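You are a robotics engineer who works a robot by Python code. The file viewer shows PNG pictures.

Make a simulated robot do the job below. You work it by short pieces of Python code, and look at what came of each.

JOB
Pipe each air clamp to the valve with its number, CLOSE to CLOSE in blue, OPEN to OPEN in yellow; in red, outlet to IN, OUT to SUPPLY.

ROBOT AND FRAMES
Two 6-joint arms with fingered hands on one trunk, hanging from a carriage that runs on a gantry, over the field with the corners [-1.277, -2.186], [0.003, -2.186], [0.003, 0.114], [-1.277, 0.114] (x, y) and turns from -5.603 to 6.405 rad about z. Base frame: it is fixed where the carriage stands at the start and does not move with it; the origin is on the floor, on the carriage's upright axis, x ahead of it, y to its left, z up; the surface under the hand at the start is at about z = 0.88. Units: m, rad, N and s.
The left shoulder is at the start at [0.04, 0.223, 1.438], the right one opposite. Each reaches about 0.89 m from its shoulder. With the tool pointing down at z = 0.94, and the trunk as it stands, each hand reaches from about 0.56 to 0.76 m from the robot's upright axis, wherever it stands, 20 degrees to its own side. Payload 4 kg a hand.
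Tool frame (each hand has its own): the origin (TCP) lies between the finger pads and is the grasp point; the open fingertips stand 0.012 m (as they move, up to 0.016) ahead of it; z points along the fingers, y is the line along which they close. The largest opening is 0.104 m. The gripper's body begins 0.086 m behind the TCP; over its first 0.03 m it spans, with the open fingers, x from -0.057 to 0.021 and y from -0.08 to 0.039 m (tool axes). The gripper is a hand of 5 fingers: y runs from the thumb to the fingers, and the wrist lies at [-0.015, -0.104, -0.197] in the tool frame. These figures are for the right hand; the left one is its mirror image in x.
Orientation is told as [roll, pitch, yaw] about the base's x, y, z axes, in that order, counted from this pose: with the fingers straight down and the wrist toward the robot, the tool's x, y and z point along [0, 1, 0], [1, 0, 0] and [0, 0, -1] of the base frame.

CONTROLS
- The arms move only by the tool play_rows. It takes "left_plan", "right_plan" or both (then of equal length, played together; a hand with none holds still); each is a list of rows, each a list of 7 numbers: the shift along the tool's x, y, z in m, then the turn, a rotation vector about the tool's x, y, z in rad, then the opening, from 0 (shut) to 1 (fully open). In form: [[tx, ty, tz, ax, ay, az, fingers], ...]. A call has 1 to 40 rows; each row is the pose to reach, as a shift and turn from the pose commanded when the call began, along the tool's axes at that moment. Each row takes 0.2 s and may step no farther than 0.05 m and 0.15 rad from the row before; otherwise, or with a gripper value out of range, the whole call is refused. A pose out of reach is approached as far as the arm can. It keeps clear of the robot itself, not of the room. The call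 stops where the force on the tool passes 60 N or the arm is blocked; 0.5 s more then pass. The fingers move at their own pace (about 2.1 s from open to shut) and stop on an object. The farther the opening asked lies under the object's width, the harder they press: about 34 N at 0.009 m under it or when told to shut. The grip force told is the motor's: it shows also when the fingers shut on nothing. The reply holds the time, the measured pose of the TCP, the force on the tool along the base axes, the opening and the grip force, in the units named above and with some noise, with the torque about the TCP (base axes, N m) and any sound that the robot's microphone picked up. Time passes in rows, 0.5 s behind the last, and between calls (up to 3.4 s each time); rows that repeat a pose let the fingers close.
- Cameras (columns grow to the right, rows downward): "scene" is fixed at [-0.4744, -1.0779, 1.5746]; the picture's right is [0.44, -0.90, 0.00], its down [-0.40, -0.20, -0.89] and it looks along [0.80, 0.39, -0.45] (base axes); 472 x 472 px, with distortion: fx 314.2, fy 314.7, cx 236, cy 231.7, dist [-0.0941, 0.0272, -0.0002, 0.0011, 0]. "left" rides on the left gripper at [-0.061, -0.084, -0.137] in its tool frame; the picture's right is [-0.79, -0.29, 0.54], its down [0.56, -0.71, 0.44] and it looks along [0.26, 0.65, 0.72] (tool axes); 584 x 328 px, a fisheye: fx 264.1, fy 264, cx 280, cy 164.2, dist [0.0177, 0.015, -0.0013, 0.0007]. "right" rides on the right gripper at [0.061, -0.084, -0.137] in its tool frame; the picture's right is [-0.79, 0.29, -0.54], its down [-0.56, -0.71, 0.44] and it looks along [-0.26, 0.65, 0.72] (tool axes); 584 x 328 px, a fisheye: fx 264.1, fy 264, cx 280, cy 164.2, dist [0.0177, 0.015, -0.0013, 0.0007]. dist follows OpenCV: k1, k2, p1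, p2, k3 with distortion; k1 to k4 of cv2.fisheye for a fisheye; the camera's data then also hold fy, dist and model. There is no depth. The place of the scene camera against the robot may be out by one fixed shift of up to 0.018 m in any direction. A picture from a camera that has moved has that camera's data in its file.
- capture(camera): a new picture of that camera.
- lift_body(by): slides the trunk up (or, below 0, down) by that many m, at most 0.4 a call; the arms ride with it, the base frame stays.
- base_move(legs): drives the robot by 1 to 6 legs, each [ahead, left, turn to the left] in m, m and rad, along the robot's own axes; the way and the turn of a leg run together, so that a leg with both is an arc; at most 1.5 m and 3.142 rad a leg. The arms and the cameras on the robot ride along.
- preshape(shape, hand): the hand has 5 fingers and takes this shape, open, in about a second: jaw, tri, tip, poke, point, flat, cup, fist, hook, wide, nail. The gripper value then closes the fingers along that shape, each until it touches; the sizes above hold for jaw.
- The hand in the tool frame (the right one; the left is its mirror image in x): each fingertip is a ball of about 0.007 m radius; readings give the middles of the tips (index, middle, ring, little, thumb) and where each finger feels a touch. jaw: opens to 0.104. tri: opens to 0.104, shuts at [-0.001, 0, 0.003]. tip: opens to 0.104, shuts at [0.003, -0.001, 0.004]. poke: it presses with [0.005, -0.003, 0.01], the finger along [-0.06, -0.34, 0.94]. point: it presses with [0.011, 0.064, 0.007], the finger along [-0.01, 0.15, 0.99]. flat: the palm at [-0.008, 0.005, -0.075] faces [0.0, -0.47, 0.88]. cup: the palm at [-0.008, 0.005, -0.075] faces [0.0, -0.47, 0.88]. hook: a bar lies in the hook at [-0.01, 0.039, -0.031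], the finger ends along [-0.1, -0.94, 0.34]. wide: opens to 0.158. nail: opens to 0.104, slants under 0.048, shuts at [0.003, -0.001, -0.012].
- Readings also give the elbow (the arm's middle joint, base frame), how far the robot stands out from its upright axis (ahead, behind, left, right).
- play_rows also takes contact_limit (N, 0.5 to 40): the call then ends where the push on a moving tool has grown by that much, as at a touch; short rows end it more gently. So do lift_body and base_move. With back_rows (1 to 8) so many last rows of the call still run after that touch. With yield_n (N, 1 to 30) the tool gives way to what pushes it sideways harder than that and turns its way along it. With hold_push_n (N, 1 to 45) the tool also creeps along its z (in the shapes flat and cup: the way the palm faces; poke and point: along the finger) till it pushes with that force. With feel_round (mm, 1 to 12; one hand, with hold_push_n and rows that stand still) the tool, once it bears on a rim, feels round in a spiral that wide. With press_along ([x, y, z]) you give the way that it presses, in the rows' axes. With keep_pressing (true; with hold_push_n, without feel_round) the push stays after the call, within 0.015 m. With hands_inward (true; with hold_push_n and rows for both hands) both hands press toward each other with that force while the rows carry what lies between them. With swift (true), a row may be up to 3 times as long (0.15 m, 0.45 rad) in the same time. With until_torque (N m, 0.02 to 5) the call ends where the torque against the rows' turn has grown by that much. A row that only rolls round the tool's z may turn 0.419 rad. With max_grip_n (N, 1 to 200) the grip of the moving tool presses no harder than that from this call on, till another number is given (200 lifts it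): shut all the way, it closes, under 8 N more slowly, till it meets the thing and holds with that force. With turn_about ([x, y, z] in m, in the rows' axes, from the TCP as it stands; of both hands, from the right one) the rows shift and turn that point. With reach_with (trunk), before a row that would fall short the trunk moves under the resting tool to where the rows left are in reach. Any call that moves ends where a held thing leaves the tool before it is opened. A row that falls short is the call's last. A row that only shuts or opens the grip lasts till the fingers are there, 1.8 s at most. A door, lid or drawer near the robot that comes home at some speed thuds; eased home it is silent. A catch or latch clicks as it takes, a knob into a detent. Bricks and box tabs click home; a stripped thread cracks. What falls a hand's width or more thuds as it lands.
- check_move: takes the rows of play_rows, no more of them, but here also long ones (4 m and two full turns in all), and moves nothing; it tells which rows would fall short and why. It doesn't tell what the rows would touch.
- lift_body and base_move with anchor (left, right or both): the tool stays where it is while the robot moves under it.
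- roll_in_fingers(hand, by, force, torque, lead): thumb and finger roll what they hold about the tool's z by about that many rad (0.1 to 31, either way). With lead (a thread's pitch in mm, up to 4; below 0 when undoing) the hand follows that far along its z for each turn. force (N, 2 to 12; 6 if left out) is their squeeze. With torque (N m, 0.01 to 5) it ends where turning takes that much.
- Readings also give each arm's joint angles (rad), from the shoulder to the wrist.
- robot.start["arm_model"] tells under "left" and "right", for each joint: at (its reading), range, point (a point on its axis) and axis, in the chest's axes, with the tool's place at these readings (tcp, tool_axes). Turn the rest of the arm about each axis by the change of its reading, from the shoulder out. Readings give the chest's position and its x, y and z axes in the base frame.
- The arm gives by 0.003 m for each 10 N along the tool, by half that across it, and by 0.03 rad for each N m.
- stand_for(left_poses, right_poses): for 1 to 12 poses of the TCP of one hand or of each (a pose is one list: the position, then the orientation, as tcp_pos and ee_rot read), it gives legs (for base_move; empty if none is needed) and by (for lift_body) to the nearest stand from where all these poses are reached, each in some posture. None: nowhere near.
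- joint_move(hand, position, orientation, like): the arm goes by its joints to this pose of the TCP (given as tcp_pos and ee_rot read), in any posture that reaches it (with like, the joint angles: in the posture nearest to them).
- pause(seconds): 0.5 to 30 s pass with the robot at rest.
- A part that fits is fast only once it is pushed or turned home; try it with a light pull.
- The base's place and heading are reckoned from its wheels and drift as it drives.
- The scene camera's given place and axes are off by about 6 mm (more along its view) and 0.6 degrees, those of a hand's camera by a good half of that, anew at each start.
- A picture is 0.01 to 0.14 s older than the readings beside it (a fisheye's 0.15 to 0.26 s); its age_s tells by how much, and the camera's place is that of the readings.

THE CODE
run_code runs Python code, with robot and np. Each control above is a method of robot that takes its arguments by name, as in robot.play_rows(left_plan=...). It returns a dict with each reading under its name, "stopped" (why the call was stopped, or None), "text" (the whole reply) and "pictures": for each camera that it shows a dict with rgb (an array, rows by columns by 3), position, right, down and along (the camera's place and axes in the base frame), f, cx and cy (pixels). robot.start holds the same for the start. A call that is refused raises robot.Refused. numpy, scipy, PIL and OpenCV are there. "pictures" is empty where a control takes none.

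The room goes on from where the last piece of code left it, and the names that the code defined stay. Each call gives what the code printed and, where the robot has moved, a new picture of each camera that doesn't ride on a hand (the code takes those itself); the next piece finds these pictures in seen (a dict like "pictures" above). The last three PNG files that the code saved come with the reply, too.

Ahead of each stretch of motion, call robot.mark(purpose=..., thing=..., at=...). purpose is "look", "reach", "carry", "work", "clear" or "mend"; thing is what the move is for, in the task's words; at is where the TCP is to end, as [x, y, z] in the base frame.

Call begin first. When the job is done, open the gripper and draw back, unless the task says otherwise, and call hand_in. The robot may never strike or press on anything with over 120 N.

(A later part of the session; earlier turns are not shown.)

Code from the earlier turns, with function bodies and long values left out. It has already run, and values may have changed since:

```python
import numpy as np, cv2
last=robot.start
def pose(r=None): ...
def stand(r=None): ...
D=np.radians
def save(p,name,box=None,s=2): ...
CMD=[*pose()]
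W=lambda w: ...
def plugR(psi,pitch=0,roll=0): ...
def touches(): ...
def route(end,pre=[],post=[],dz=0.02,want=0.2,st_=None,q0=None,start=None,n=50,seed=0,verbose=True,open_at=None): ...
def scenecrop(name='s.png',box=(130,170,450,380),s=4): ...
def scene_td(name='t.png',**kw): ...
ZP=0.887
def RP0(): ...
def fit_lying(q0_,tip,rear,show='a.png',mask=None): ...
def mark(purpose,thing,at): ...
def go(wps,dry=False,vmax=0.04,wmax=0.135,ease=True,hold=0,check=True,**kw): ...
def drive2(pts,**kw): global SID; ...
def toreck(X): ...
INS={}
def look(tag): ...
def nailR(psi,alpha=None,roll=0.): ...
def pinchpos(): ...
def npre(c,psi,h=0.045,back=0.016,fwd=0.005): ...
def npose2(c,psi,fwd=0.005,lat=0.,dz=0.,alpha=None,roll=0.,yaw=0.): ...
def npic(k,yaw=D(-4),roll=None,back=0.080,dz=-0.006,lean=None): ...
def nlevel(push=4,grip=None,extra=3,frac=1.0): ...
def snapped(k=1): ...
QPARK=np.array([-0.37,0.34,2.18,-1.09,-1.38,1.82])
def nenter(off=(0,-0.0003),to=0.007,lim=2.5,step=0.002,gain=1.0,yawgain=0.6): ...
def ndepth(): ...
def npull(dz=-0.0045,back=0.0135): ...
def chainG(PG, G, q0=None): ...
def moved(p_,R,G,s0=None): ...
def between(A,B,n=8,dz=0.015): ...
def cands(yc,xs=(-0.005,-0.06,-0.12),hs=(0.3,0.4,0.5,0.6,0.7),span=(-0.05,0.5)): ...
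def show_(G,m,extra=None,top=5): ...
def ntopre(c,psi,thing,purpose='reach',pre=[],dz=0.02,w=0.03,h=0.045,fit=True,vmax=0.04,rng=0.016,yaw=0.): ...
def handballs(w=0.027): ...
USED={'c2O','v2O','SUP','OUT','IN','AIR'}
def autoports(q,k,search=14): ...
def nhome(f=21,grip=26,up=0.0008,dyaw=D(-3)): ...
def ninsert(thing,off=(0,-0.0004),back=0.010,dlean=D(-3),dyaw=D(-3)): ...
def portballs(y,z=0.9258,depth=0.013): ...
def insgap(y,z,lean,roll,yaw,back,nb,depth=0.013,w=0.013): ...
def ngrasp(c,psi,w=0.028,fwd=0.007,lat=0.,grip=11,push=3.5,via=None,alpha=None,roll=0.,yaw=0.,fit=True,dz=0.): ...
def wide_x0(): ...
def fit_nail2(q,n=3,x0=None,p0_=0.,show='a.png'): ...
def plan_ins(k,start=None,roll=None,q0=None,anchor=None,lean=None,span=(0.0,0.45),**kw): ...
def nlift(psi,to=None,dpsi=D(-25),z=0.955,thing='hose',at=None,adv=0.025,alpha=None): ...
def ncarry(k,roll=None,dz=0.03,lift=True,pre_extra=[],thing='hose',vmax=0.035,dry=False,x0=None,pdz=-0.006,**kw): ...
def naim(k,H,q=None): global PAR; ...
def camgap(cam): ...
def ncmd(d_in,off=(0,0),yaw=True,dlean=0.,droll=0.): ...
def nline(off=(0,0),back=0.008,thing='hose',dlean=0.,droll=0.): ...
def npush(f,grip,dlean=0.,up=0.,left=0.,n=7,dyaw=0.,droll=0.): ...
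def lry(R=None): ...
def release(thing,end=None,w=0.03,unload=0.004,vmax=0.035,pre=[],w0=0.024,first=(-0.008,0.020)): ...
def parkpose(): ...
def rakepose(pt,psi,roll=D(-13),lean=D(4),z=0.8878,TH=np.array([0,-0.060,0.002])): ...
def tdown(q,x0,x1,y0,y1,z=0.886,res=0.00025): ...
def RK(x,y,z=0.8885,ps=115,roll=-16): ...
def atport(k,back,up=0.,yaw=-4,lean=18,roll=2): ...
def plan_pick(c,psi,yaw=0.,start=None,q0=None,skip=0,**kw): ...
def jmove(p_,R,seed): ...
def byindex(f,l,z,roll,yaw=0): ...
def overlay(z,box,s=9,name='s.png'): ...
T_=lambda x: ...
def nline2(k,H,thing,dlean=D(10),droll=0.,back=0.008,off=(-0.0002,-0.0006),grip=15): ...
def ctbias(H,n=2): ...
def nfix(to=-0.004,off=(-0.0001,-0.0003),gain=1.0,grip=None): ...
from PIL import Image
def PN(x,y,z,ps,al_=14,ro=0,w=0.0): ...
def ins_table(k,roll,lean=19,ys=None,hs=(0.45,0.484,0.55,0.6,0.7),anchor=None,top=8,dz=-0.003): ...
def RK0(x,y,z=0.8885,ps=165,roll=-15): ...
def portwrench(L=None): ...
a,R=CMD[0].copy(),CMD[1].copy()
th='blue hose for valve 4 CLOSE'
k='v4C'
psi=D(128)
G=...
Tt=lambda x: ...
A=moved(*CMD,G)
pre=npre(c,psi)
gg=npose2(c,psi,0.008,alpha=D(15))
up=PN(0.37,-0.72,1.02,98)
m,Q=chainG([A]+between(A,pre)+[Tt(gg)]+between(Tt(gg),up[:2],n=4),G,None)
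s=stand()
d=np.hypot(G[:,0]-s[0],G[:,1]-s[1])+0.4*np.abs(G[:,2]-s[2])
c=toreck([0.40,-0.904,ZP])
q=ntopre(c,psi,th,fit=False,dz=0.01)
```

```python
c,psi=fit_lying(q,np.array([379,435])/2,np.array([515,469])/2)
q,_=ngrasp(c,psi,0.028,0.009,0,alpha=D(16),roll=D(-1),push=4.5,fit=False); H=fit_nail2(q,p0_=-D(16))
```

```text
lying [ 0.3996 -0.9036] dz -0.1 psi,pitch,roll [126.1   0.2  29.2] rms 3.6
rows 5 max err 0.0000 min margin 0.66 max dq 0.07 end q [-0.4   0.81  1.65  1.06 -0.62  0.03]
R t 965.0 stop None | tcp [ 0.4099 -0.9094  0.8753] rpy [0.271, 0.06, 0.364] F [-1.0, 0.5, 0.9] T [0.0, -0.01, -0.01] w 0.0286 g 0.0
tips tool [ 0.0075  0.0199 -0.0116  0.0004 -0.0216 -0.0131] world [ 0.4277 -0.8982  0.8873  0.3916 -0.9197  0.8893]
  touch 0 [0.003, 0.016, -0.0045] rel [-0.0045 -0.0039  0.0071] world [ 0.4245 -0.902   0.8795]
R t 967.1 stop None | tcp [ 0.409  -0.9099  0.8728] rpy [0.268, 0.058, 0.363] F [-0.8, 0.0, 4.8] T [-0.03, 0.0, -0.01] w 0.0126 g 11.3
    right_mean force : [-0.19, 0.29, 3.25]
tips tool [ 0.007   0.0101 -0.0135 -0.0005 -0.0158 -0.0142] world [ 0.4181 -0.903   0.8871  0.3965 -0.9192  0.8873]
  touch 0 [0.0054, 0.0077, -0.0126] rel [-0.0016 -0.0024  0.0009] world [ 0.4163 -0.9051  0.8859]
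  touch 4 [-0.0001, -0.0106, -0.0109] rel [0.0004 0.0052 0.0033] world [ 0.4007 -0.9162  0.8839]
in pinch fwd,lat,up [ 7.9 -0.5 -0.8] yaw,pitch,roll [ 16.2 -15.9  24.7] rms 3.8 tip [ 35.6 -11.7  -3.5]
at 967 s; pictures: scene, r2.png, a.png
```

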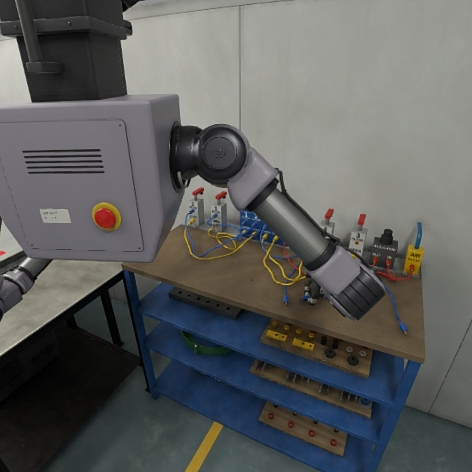

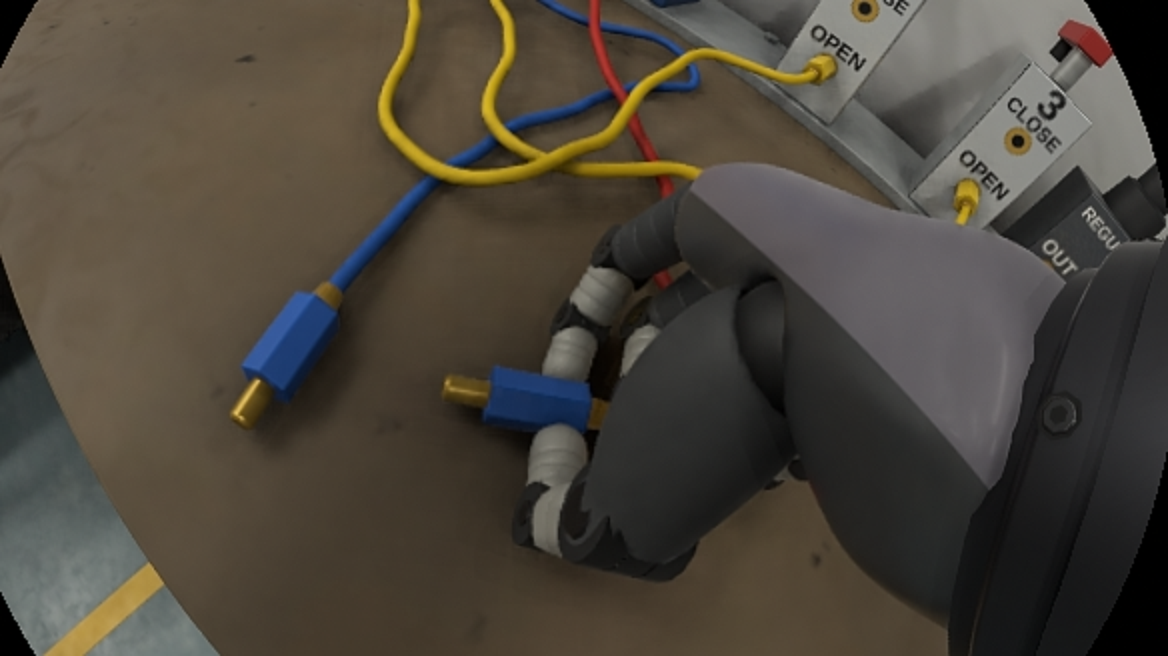

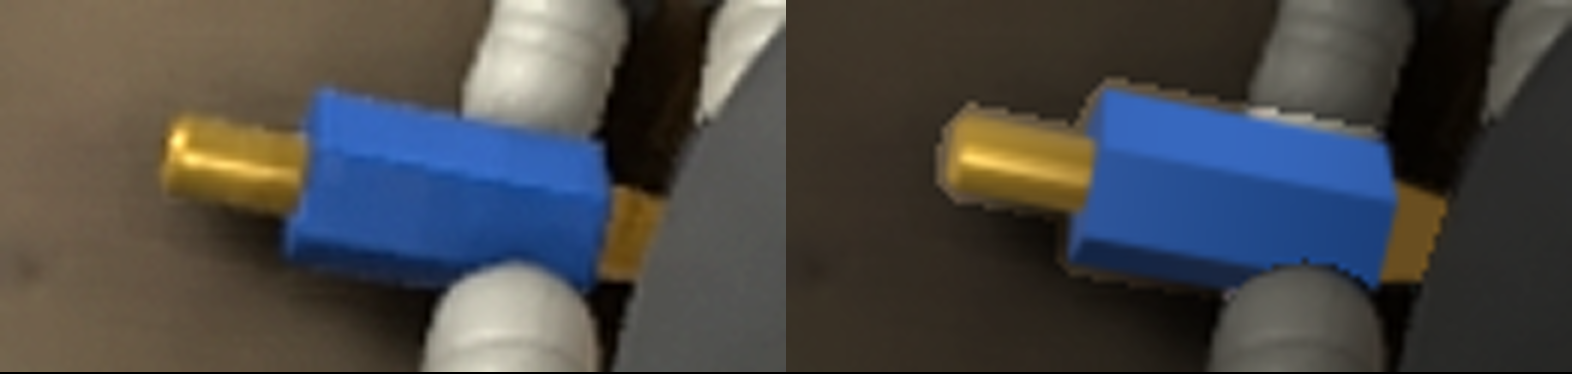

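```python
a,R=CMD[0].copy(),CMD[1].copy(); d=plugR(psi)[:,0]
wps=[(a+d*0.003+[0,0,0.014],R,0.0),PN(0.375,-0.875,0.935,124,15),PN(0.35,-0.82,0.975,118,15),PN(0.34,-0.77,1.005,110,15)]
mark('carry',th,npic(k)[0]); go(wps,vmax=0.028,wmax=0.14); touches()
q=look('lift'); save(q,'r2.png'); H=fit_nail2(q,x0=H['x']); scene_td('t.png')
```

```text
rows 9 max err 0.0000 min margin 0.23 max dq 0.18 end q [-0.45  0.42  2.28  0.23 -1.18  0.71]
R t 969.4 stop None | tcp [ 0.346  -0.7718  0.9945] rpy [0.254, 0.072, 0.081] F [0.3, -0.3, -1.8] T [0.02, 0.0, 0.01] w 0.0093 g 5.5
tips tool [ 0.006   0.0101 -0.0115 -0.0001 -0.0162 -0.0138] world [ 0.3567 -0.768   1.0064  0.3311 -0.7766  1.009 ]
  touch 0 [0.0066, 0.0049, -0.0131] rel [ 0.0006 -0.0052 -0.0016] world [ 0.3516 -0.7682  1.0084]
  touch 4 [0.0018, -0.0091, -0.0108] rel [0.0019 0.0071 0.003 ] world [ 0.3378 -0.7734  1.006 ]
in pinch fwd,lat,up [ 7.5 -0.1 -1.3] yaw,pitch,roll [20.  -7.4 15.7] rms 4.9 tip [ 35.2 -14.6  -6.9]
at 969 s; pictures: scene, r2.png, a.png, t.png
```

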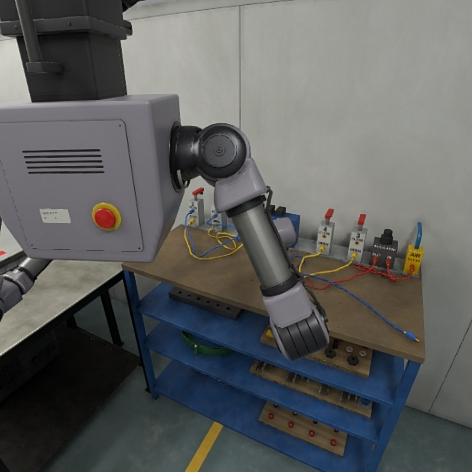

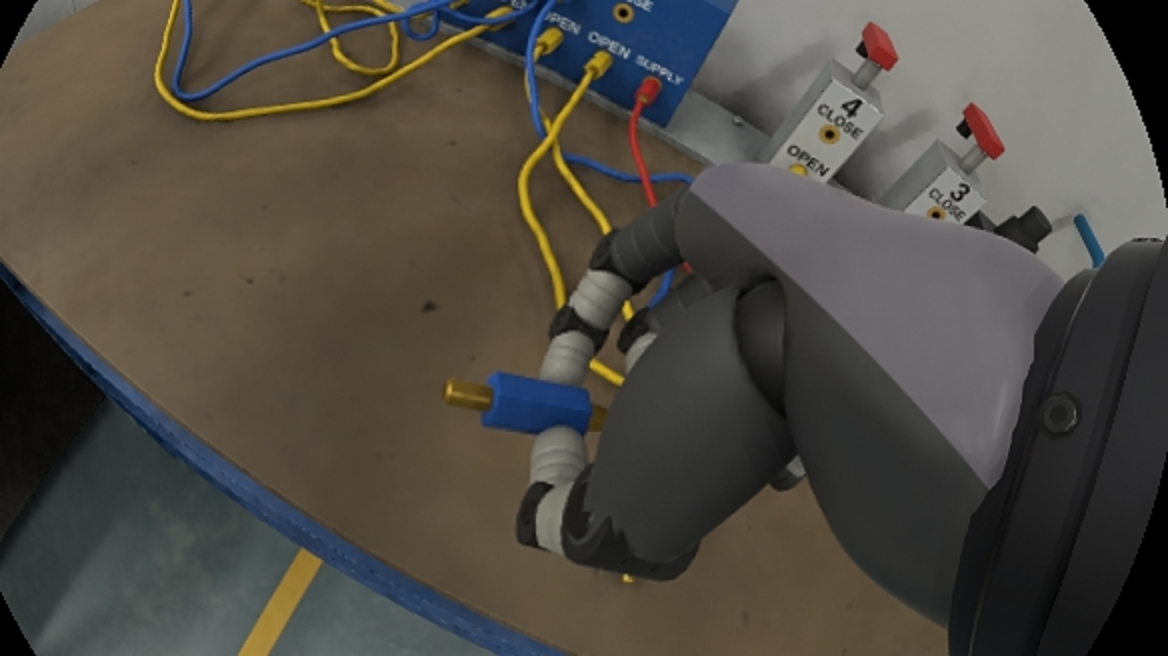

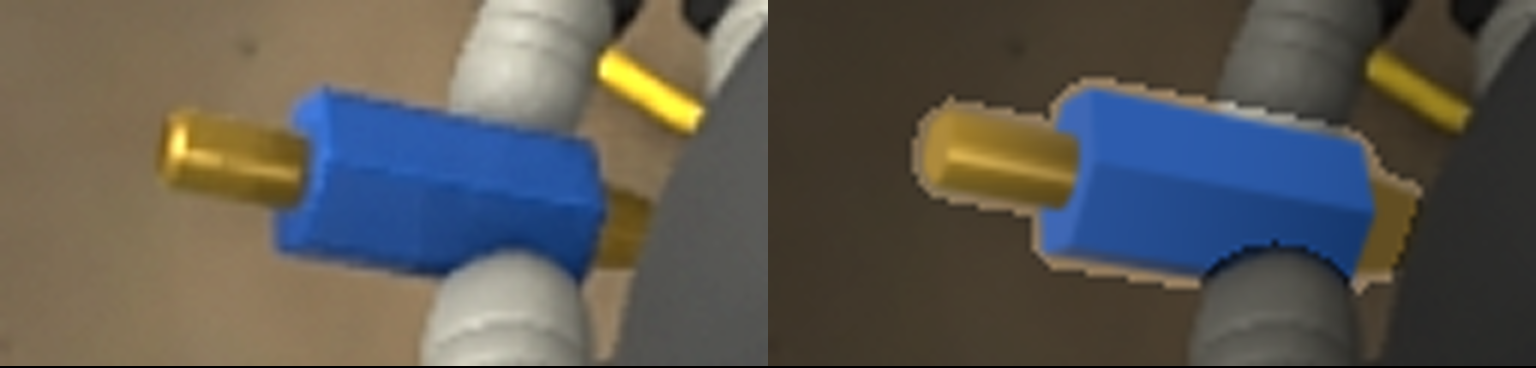

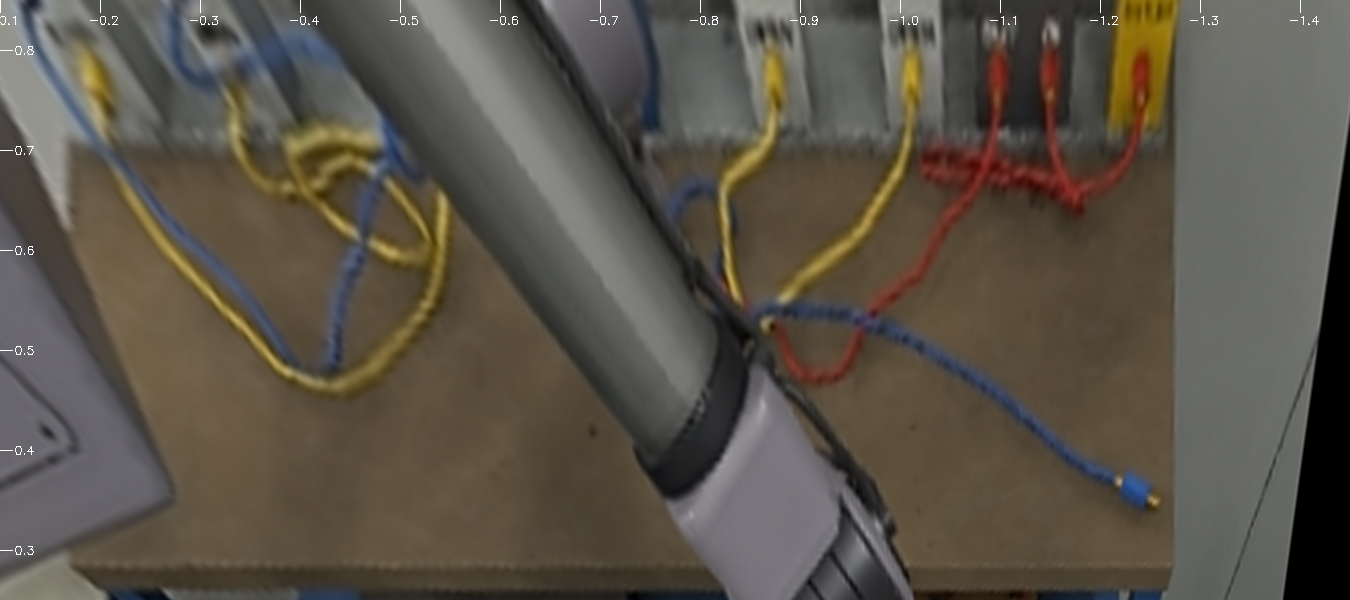

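```python
scenecrop('s.png',(280,240,430,350),8)
G=np.array([(-0.008,y,h,1.438) for y in np.arange(-0.68,-0.30,0.03) for h in (0.40,0.45,0.5,0.58,0.66)]); Tt=lambda x:(np.tile(x[0],(len(G),1)),np.tile(x[1],(len(G),1,1)))
A=moved(*CMD,G); pic=npic(k,roll=D(11),lean=D(18),dz=0); f1=npic(k,yaw=D(-4),roll=D(11),back=0.03,dz=0,lean=D(15)); f2=npic(k,yaw=D(-19),roll=D(11),back=0.008,dz=0,lean=D(14))
m,Q=chainG([A]+between(A,pic)+[Tt(f1),Tt(f2)],G,None); an=np.linalg.norm(A[0][:,:2]-[0.37,-1.2],axis=1)
sc=np.minimum(m[-3:].min(0),0.25)+0.5*np.minimum(m[:-3].min(0),0.25)-0.8*np.maximum(0,an-0.55)
for i in np.argsort(-sc)[:8]: print(G[i][:3],np.round(m[:,i],2),'hand',np.round(A[0][i],3),'anc %.2f'%an[i])
```

```text
[-0.008 -0.53   0.45 ] [0.23 0.3  0.38 0.48 0.42 0.34 0.28 0.23 0.2  0.28 0.21] hand [ 0.447 -0.664  0.993] anc 0.54
[-0.008 -0.47   0.4  ] [0.23 0.3  0.38 0.48 0.43 0.36 0.3  0.25 0.23 0.32 0.2 ] hand [ 0.44  -0.627  0.993] anc 0.58
[-0.008 -0.5    0.4  ] [0.23 0.3  0.39 0.49 0.43 0.36 0.3  0.25 0.23 0.31 0.18] hand [ 0.44  -0.657  0.993] anc 0.55
[-0.008 -0.5    0.45 ] [0.23 0.3  0.38 0.47 0.42 0.34 0.28 0.23 0.2  0.28 0.24] hand [ 0.447 -0.634  0.993] anc 0.57
[-0.008 -0.56   0.45 ] [0.23 0.3  0.39 0.5  0.42 0.34 0.28 0.23 0.2  0.29 0.17] hand [ 0.447 -0.694  0.993] anc 0.51
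[-0.008 -0.44   0.4  ] [0.23 0.3  0.38 0.47 0.44 0.36 0.3  0.26 0.24 0.32 0.21] hand [ 0.44  -0.597  0.993] anc 0.61
[-0.008 -0.59   0.5  ] [0.23 0.3  0.39 0.49 0.41 0.33 0.26 0.21 0.18 0.26 0.19] hand [ 0.453 -0.701  0.993] anc 0.51
[-0.008 -0.47   0.45 ] [0.23 0.3  0.37 0.46 0.43 0.35 0.28 0.23 0.2  0.28 0.26] hand [ 0.447 -0.604  0.993] anc 0.60
at 969 s; pictures: s.png
```

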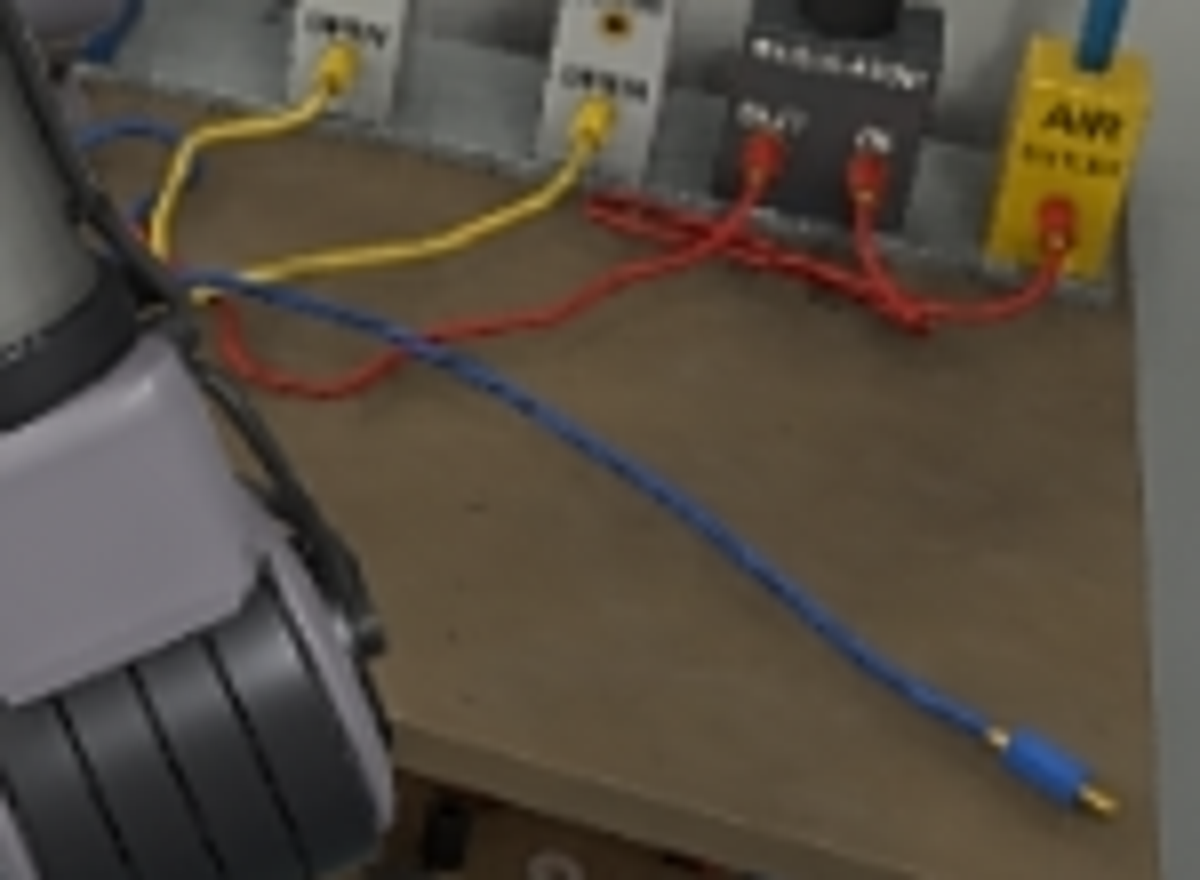

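```python
drive2([(-0.008,-0.52,0.46)]); touches(); assert last['right_width']>0.004
q,H=ncarry(k,roll=D(11),lift=False,dz=0.02,thing=th,x0=H['x'],lean=D(18),vmax=0.03,pdz=0.0)
scene_td('t.png')
```

```text
R t 971.0 stop None | tcp [ 0.4488 -0.65    0.9954] rpy [0.256, 0.073, 0.14] F [0.3, -0.1, 0.0] T [-0.01, 0.05, -0.04] w 0.0093 g 5.0
stand [-0.0056 -0.5223  0.462   1.4375]
tips tool [ 0.006   0.0101 -0.0115  0.0012 -0.0161 -0.0134] world [ 0.4593 -0.6456  1.0073  0.4342 -0.6543  1.0098]
  touch 0 [0.0066, 0.0046, -0.013] rel [ 0.0006 -0.0055 -0.0015] world [ 0.4539 -0.6462  1.0093]
  touch 4 [0.0025, -0.0101, -0.011] rel [0.0013 0.006  0.0024] world [ 0.4397 -0.6517  1.0074]
route [-0.01  0.01 -0.08 -0.02  0.   -0.12] q min 0.18 len 0.19 rows 17 clear 0.054
rows 17 max err 0.0000 min margin 0.18 max dq 0.13 end q [ 0.36  0.15  1.35 -0.29 -1.82  2.37]
R t 975.8 stop None | tcp [ 0.6331 -0.684   0.9624] rpy [0.255, 0.267, -1.912] F [-0.1, -0.3, -0.3] T [0.02, -0.04, 0.04] w 0.0087 g 5.1
    right_mean force : [0.15, -0.22, -0.14]
tips tool [ 0.0067  0.0093 -0.0112  0.0012 -0.0161 -0.0134] world [ 0.6324 -0.6968  0.972   0.635  -0.6719  0.9794]
  touch 0 [0.0054, 0.0053, -0.0126] rel [-0.0013 -0.004  -0.0014] world [ 0.6321 -0.6929  0.9741]
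  touch 4 [0.0018, -0.0101, -0.011] rel [0.0006 0.006  0.0024] world [ 0.6344 -0.6772  0.9758]
in pinch fwd,lat,up [ 6.5 -1.3 -2.9] yaw,pitch,roll [18.4 -4.3 16.5] rms 5.8 tip [ 36.  -12.7  -6.9]
   world dir [ 0.9676 -0.0685  0.243 ]
at 976 s; pictures: scene, r2.png, a.png, t.png
```

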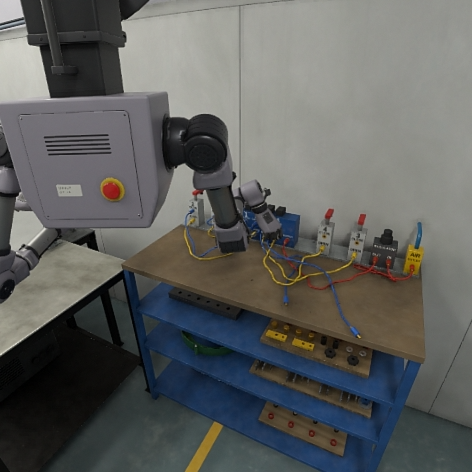

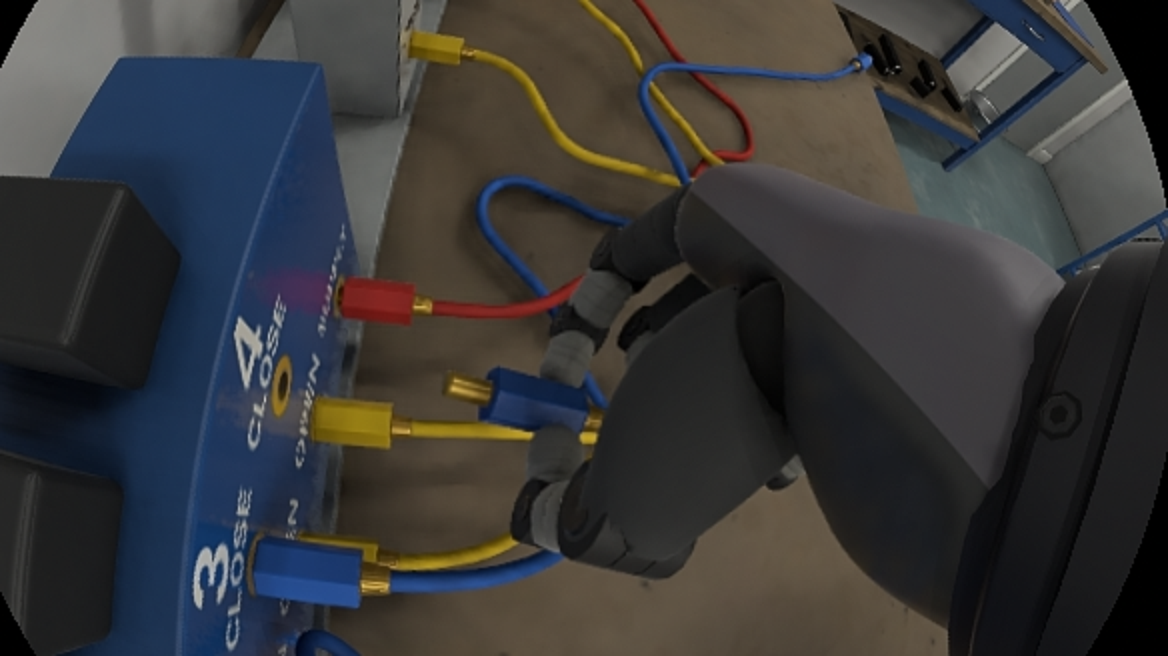

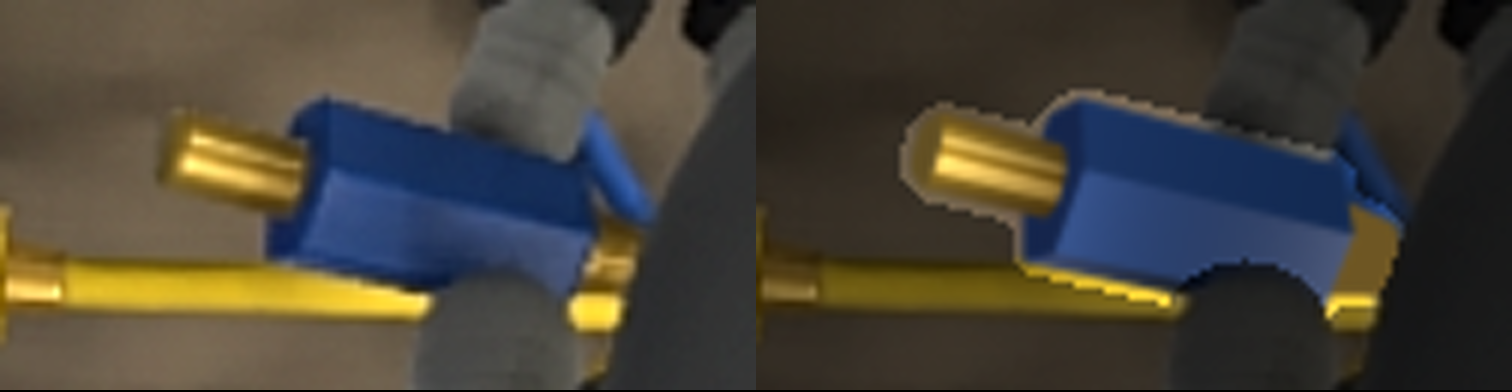

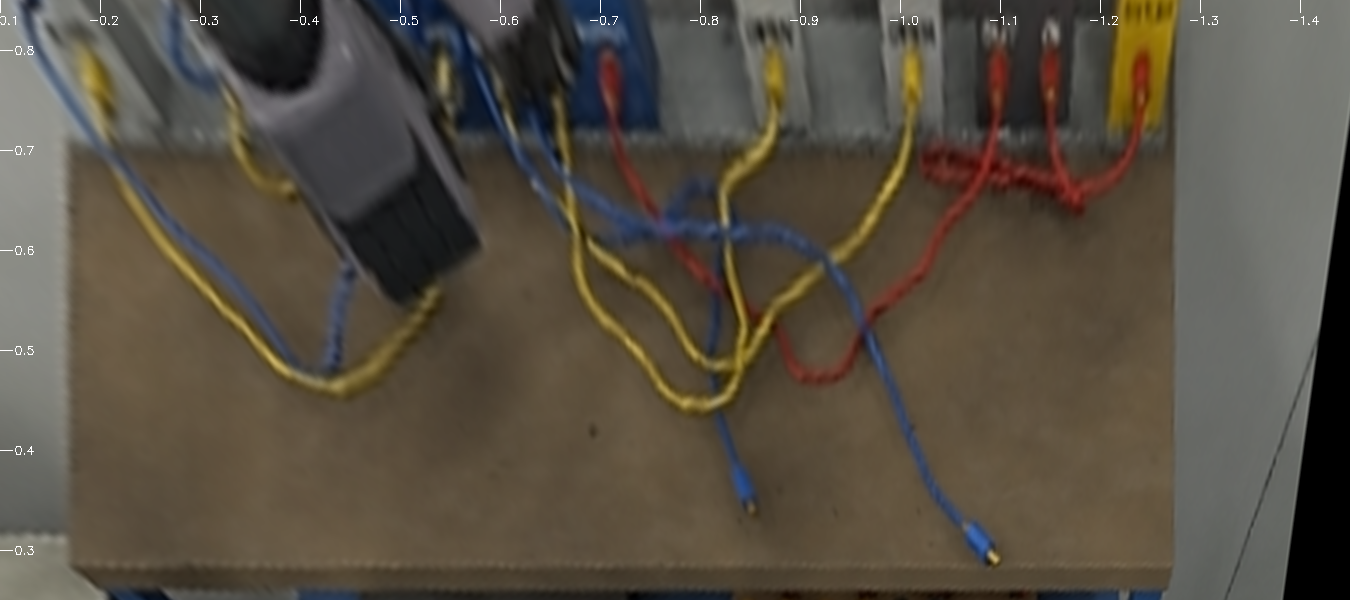

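```python
q=look(k); H=fit_nail2(q,x0=H['x']); q,H=naim(k,H,q)
save(q,'s.png',(110,150,330,250),6)
```

```text
in pinch fwd,lat,up [ 6.5 -1.3 -2.9] yaw,pitch,roll [18.4 -3.6 16.5] rms 5.5 tip [ 36.1 -12.7  -7.3]
   v4C [140.9 192.5] shift [ 0.4 -1.1] score 12.8
   tip - port (in, left, up) mm [-46.8  -5.5   6.1]
   world yaw,pitch [-4.2 14.7] e [-0.  0. -0.  0.  0. -0.] stand [-1.1  0.5  0.3]
at 976 s; pictures: a.png, b.png, s.png
```

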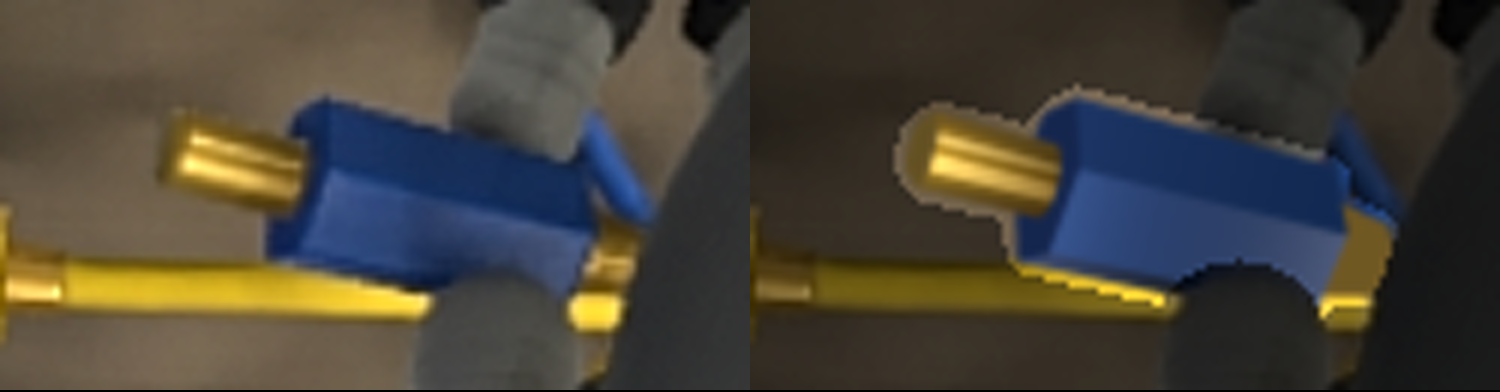

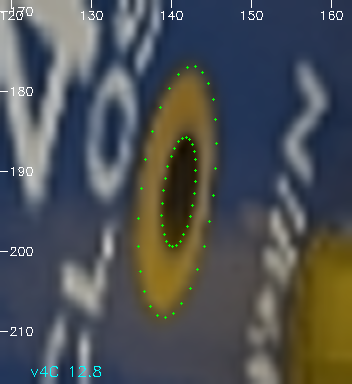

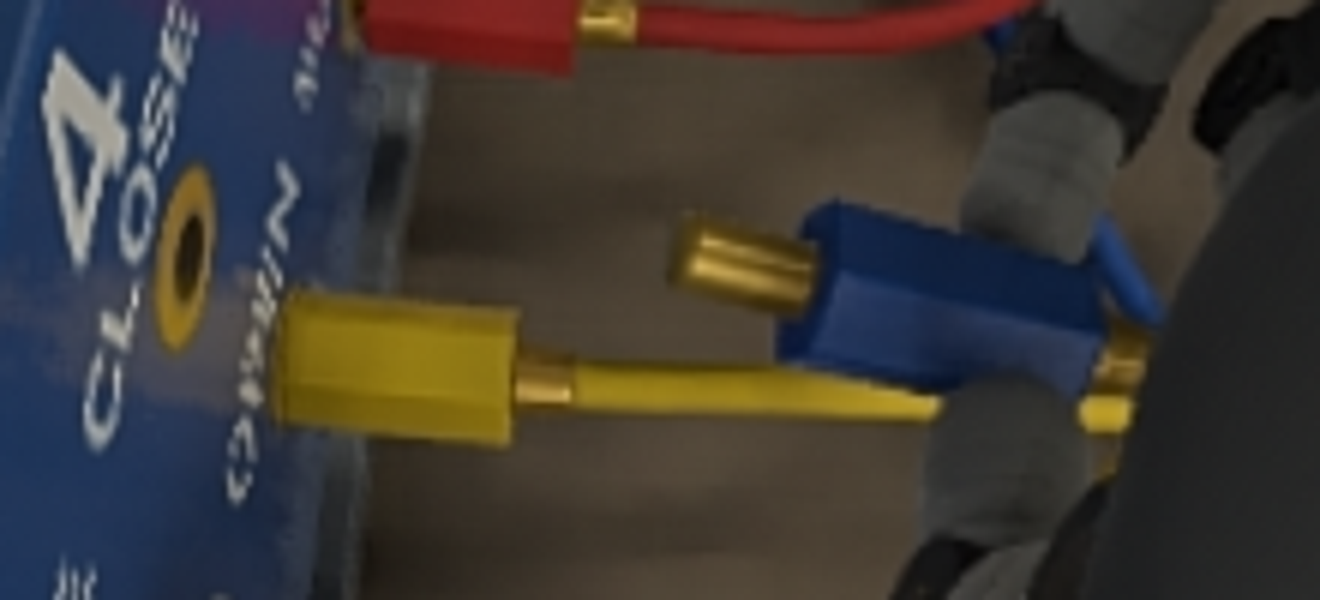

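```python
q,H=nline(off=(0,-0.0002),back=0.009,thing=th,dlean=D(-2.5),droll=D(1)); touches(); ctbias(H,1); print(lry())
```

```text
R t 977.0 stop None | tcp [ 0.6693 -0.6819  0.9568] rpy [0.203, 0.275, -1.857] F [-0.9, 0.0, -0.6] T [-0.01, 0.02, 0.02] w 0.0097 g 5.3
in pinch fwd,lat,up [ 6.8 -1.4 -3. ] yaw,pitch,roll [19.1 -5.2 15.4] sd [0.1 0.2] rms 6.3 tip [ 35.5 -13.1  -6.9]
   world yaw,pitch [ 0.5 10.7]
   tip - port (in, left, up) mm [-8.7  0.6 -0.5]
tips tool [ 0.0064  0.0088 -0.0129  0.     -0.0158 -0.0131] world [ 0.6694 -0.6947  0.9678  0.6701 -0.6699  0.9734]
  touch 0 [0.0054, 0.0054, -0.0129] rel [-0.001  -0.0034  0.    ] world [ 0.6694 -0.6912  0.9685]
  touch 4 [0.0023, -0.01, -0.012] rel [0.0023 0.0058 0.0011] world [ 0.6709 -0.6758  0.9713]
   contact mid - axis: left 0.07, tool z -2.47 mm
[-0.4 15.5 12. ]
at 977 s; pictures: scene, r2.png, a.png
```

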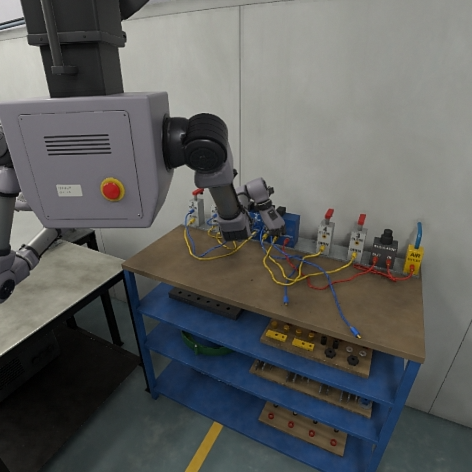

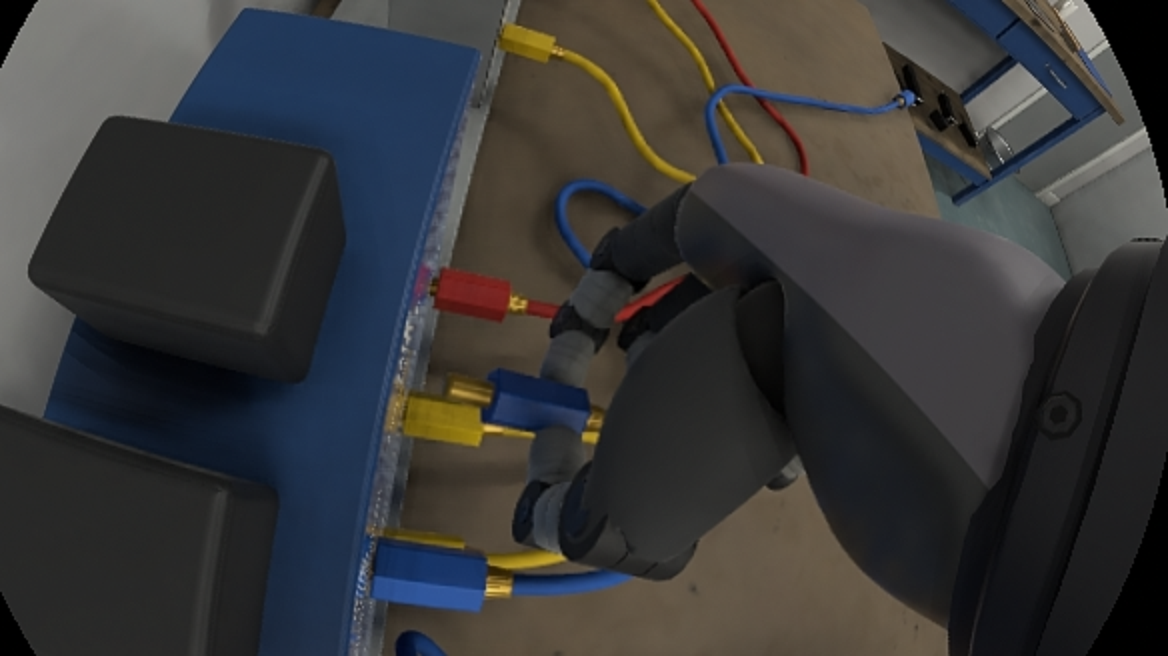

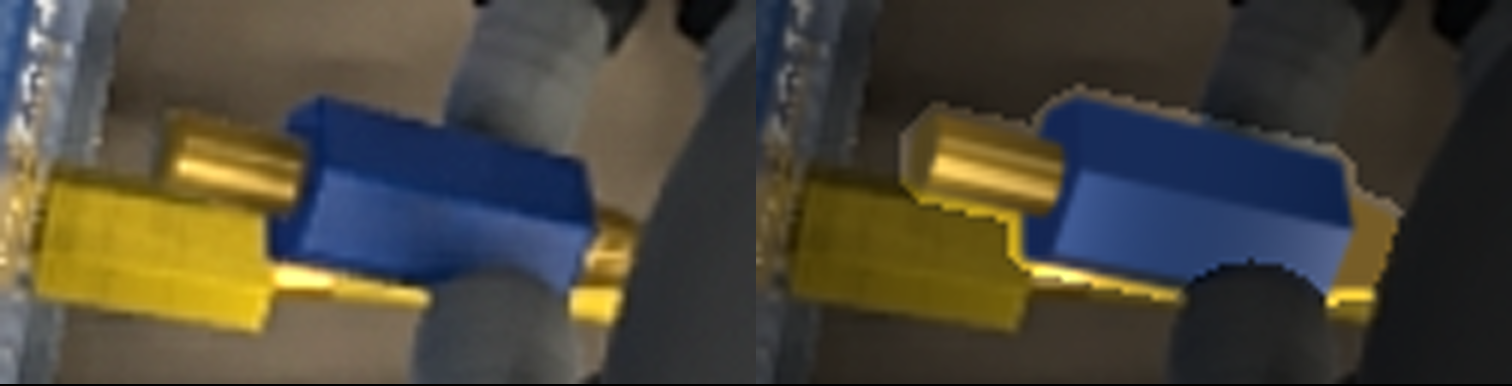

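```python
o=nenter(off=(-0.0001,-0.0003),to=0.006,lim=2.5,step=0.0018,gain=0.9,yawgain=0.5); pinchpos(); touches()
```

```text
R t 979.6 stop stopped in row 9 (right hand): the force on the tool changed by as much as was asked; the commanded pose now lies on the row's line, as far along as the tool got | tcp [ 0.6809 -0.6814  0.9569] rpy [0.203, 0.275, -1.856] F [-1.1, 0.9, -0.9] T [-0.01, -0.03, 0.0] w 0.0097 g 7.3
    stopped in row 9 (right hand) : the force on the tool changed by as much as was asked; the commanded pose now lies on the row's line, as far along as the tool got
   tip - port (in, left, up) mm [ 3.5  0.5 -0.7]
   pinch - port: by TCP [-30.8   3.   -4.1] by joints [-30.6   0.5  -4.1] tips x [6.4 0. ]
tips tool [ 0.0064  0.0088 -0.0129  0.     -0.0148 -0.0129] world [ 0.681  -0.6942  0.9679  0.6814 -0.6703  0.9731]
  touch 0 [0.0052, 0.0047, -0.0132] rel [-0.0012 -0.0041 -0.0003] world [ 0.6809 -0.6901  0.9691]
  touch 4 [0.0018, -0.0102, -0.012] rel [0.0018 0.0046 0.0009] world [ 0.6821 -0.675   0.9713]
at 980 s; pictures: scene
```

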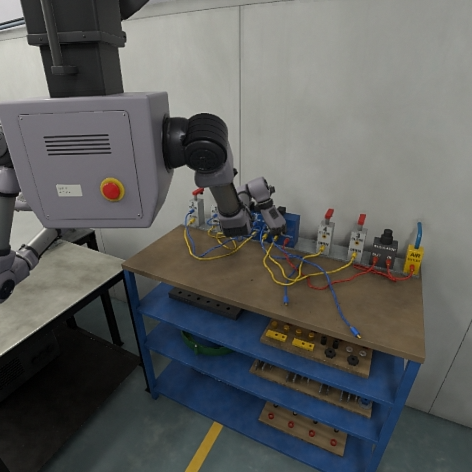

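```python
nlevel(push=4,frac=0.85); d_=ndepth(); portwrench()
if d_>3:
    npush(11,16,dlean=D(0),dyaw=D(-6),up=0.0004,left=0.0005,n=6); ndepth(); print(snapped(1),lry()); portwrench()
```

```text
rise 6.0 side 0.2
R t 981.1 stop None | tcp [ 0.683  -0.683   0.9624] rpy [0.202, 0.271, -1.86] F [-3.0, 0.4, -0.4] T [0.01, -0.04, 0.04] w 0.0087 g 11.0
    right_mean force : [-3.17, -0.14, -1.35]
   pinch - port: by TCP [-28.6   1.4   1.4] by joints [-28.6   0.1   1.6] tips x [6.4 0. ]
   depth ~4.8 mm at 3.0 N
   F [-3.17 -0.14 -1.35] T at port [ 0.011 -0.018  0.041]
R t 982.8 stop None | tcp [ 0.687  -0.6833  0.9618] rpy [0.194, 0.272, -1.965] F [-8.4, 0.2, -0.9] T [-0.01, -0.05, 0.02] w 0.0086 g 16.2
    right_mean force : [-5.86, 0.04, -0.97]
   pinch - port: by TCP [-25.9   0.8   1.1] by joints [-25.6  -0.9   1.6] tips x [ 6.4 -2. ]
   depth ~6.7 mm at 8.4 N
False [-6.5 15.  12. ]
   F [-5.86  0.04 -0.97] T at port [-0.009  0.019  0.024]
at 983 s; pictures: scene
```

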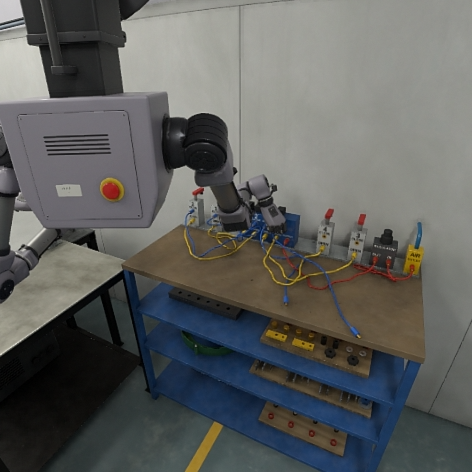

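```python
npush(23,27,dlean=D(-1),dyaw=D(-8),up=0.0015,left=0.002,n=10); ndepth(); print(snapped(1),lry()); touches(); portwrench()
```

```text
R t 985.0 stop None | tcp [ 0.6982 -0.6806  0.9607] rpy [0.18, 0.26, -2.117] F [-16.7, 2.5, 1.2] T [0.0, -0.2, -0.08] w 0.0067 g 27.1
    right_mean force : [-15.53, 1.95, 0.31]
    heard : snap
   pinch - port: by TCP [-17.2   3.1  -0.1] by joints [-14.3   0.6   2.5] tips x [ 6.4 -5.6]
   depth ~16.4 mm at 16.7 N
True [-15.2  14.   11.5]
tips tool [ 0.0064  0.0088 -0.0129 -0.0056 -0.01   -0.0155] world [ 0.6953 -0.693   0.9718  0.6942 -0.6712  0.977 ]
  touch 0 [0.0047, 0.0058, -0.0126] rel [-0.0017 -0.003   0.0003] world [ 0.6955 -0.6895  0.972 ]
  touch 4 [-0.0039, -0.007, -0.0151] rel [0.0017 0.003  0.0004] world [ 0.6942 -0.6745  0.9762]
   F [-15.53   1.95   0.31] T at port [ 0.031  0.03  -0.098]
at 985 s; pictures: scene
```

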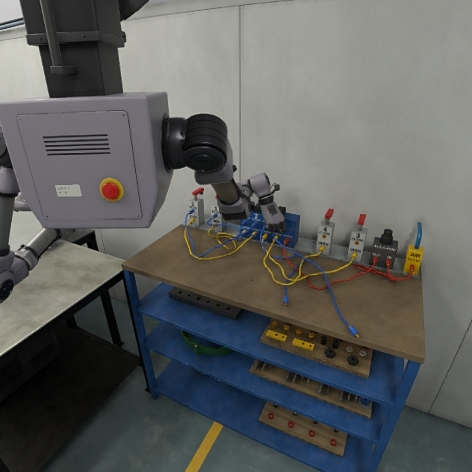

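```python
npull(dz=-0.004,back=0.0138); ndepth(); print(lry())
print(QPARK)
```

```text
R t 986.0 stop None | tcp [ 0.6949 -0.6805  0.9619] rpy [0.19, 0.268, -2.113] F [7.2, 1.4, -0.6] T [0.04, 0.1, 0.03] w 0.0058 g 26.9
    right_mean force : [5.96, 1.33, -0.28]
   pinch - port: by TCP [-19.5   4.    1.1] by joints [-20.    1.2   0.8] tips x [ 7.3 -5.4]
   depth ~15.5 mm at -7.2 N
[-15.   14.7  11.8]
[-0.37  0.34  2.18 -1.09 -1.38  1.82]
at 986 s; pictures: scene
```

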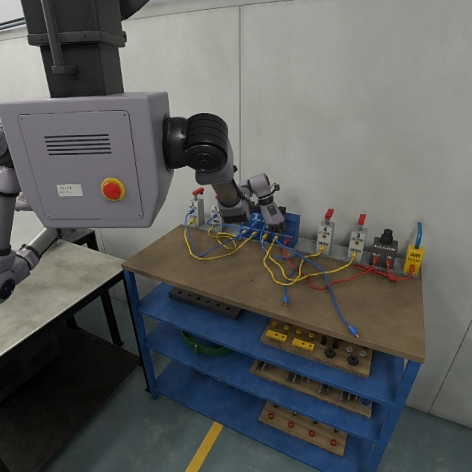

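```python
USED.add('v4C')
pp,Rp=parkpose(); print(pp,lry(Rp))
a,R=CMD[0].copy(),CMD[1].copy(); nn=INS['n']
p1=(a+[-0.05,0.002,0.05],nailR(D(-6),D(15),D(7)),W(0.03))
wps=route((pp,Rp,W(0.03)),pre=[(a-nn*0.009+[0,0,0.02],R,W(0.03)),p1],dz=0.02); go(wps,dry=True,vmax=0.04); print([np.round(w[0],3) for w in wps])
```

```text
[ 0.5325 -0.7959  1.1719] [ 40.6  23.6 -47.6]
route [ 0.04  0.01  0.24 -0.   -0.02  0.21] q min 0.04 len 0.33 rows 16 clear 0.001
rows 16 max err 0.0000 min margin 0.04 max dq 0.22 end q [-0.37  0.34  2.18 -1.09 -1.38  1.82]
every row is in reach
right fingertips at the last pose, as now bent (base frame): [[0.537, -0.796, 1.19], [0.489, -0.788, 1.205], [0.473, -0.796, 1.199], [0.459, -0.803, 1.194], [0.522, -0.789, 1.174]]
[array([ 0.675, -0.681,  0.977]), array([ 0.634, -0.679,  1.007]), array([ 0.644, -0.703,  1.082]), array([ 0.563, -0.773,  1.137]), array([ 0.532, -0.796,  1.172])]
at 986 s; pictures: scene
```

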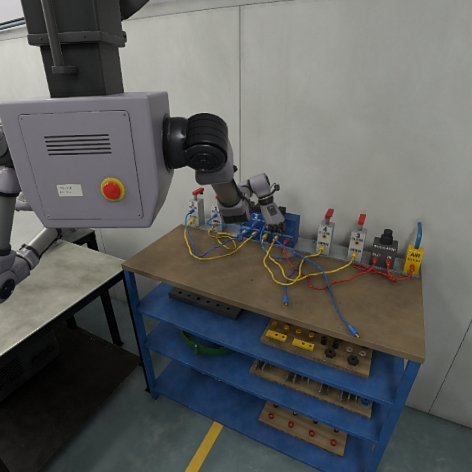

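```python
w2=(wps[2][0]+[-0.02,0,0],wps[2][1],W(0.03))
q=release(th,(pp,Rp,W(0.03)),unload=0.003,w0=0.020,first=(-0.009,0.020),pre=[p1,w2,wps[3]],vmax=0.04)
CMD[:]=pose(); print(last['right_joint angles']); scene_td('t.png')
```

```text
rows 16 max err 0.0000 min margin 0.03 max dq 0.22 end q [-0.37  0.34  2.18 -1.09 -1.38  1.82]
R t 990.2 stop None | tcp [ 0.5399 -0.7978  1.1753] rpy [0.658, -0.689, -1.192] F [0.1, 0.3, 0.5] T [0.02, -0.02, 0.0] w 0.0297 g 0.2
[-0.374, 0.391, 0.0, 2.175, -1.056, -1.389, 1.85]
at 990 s; pictures: scene, r2.png, t.png
```

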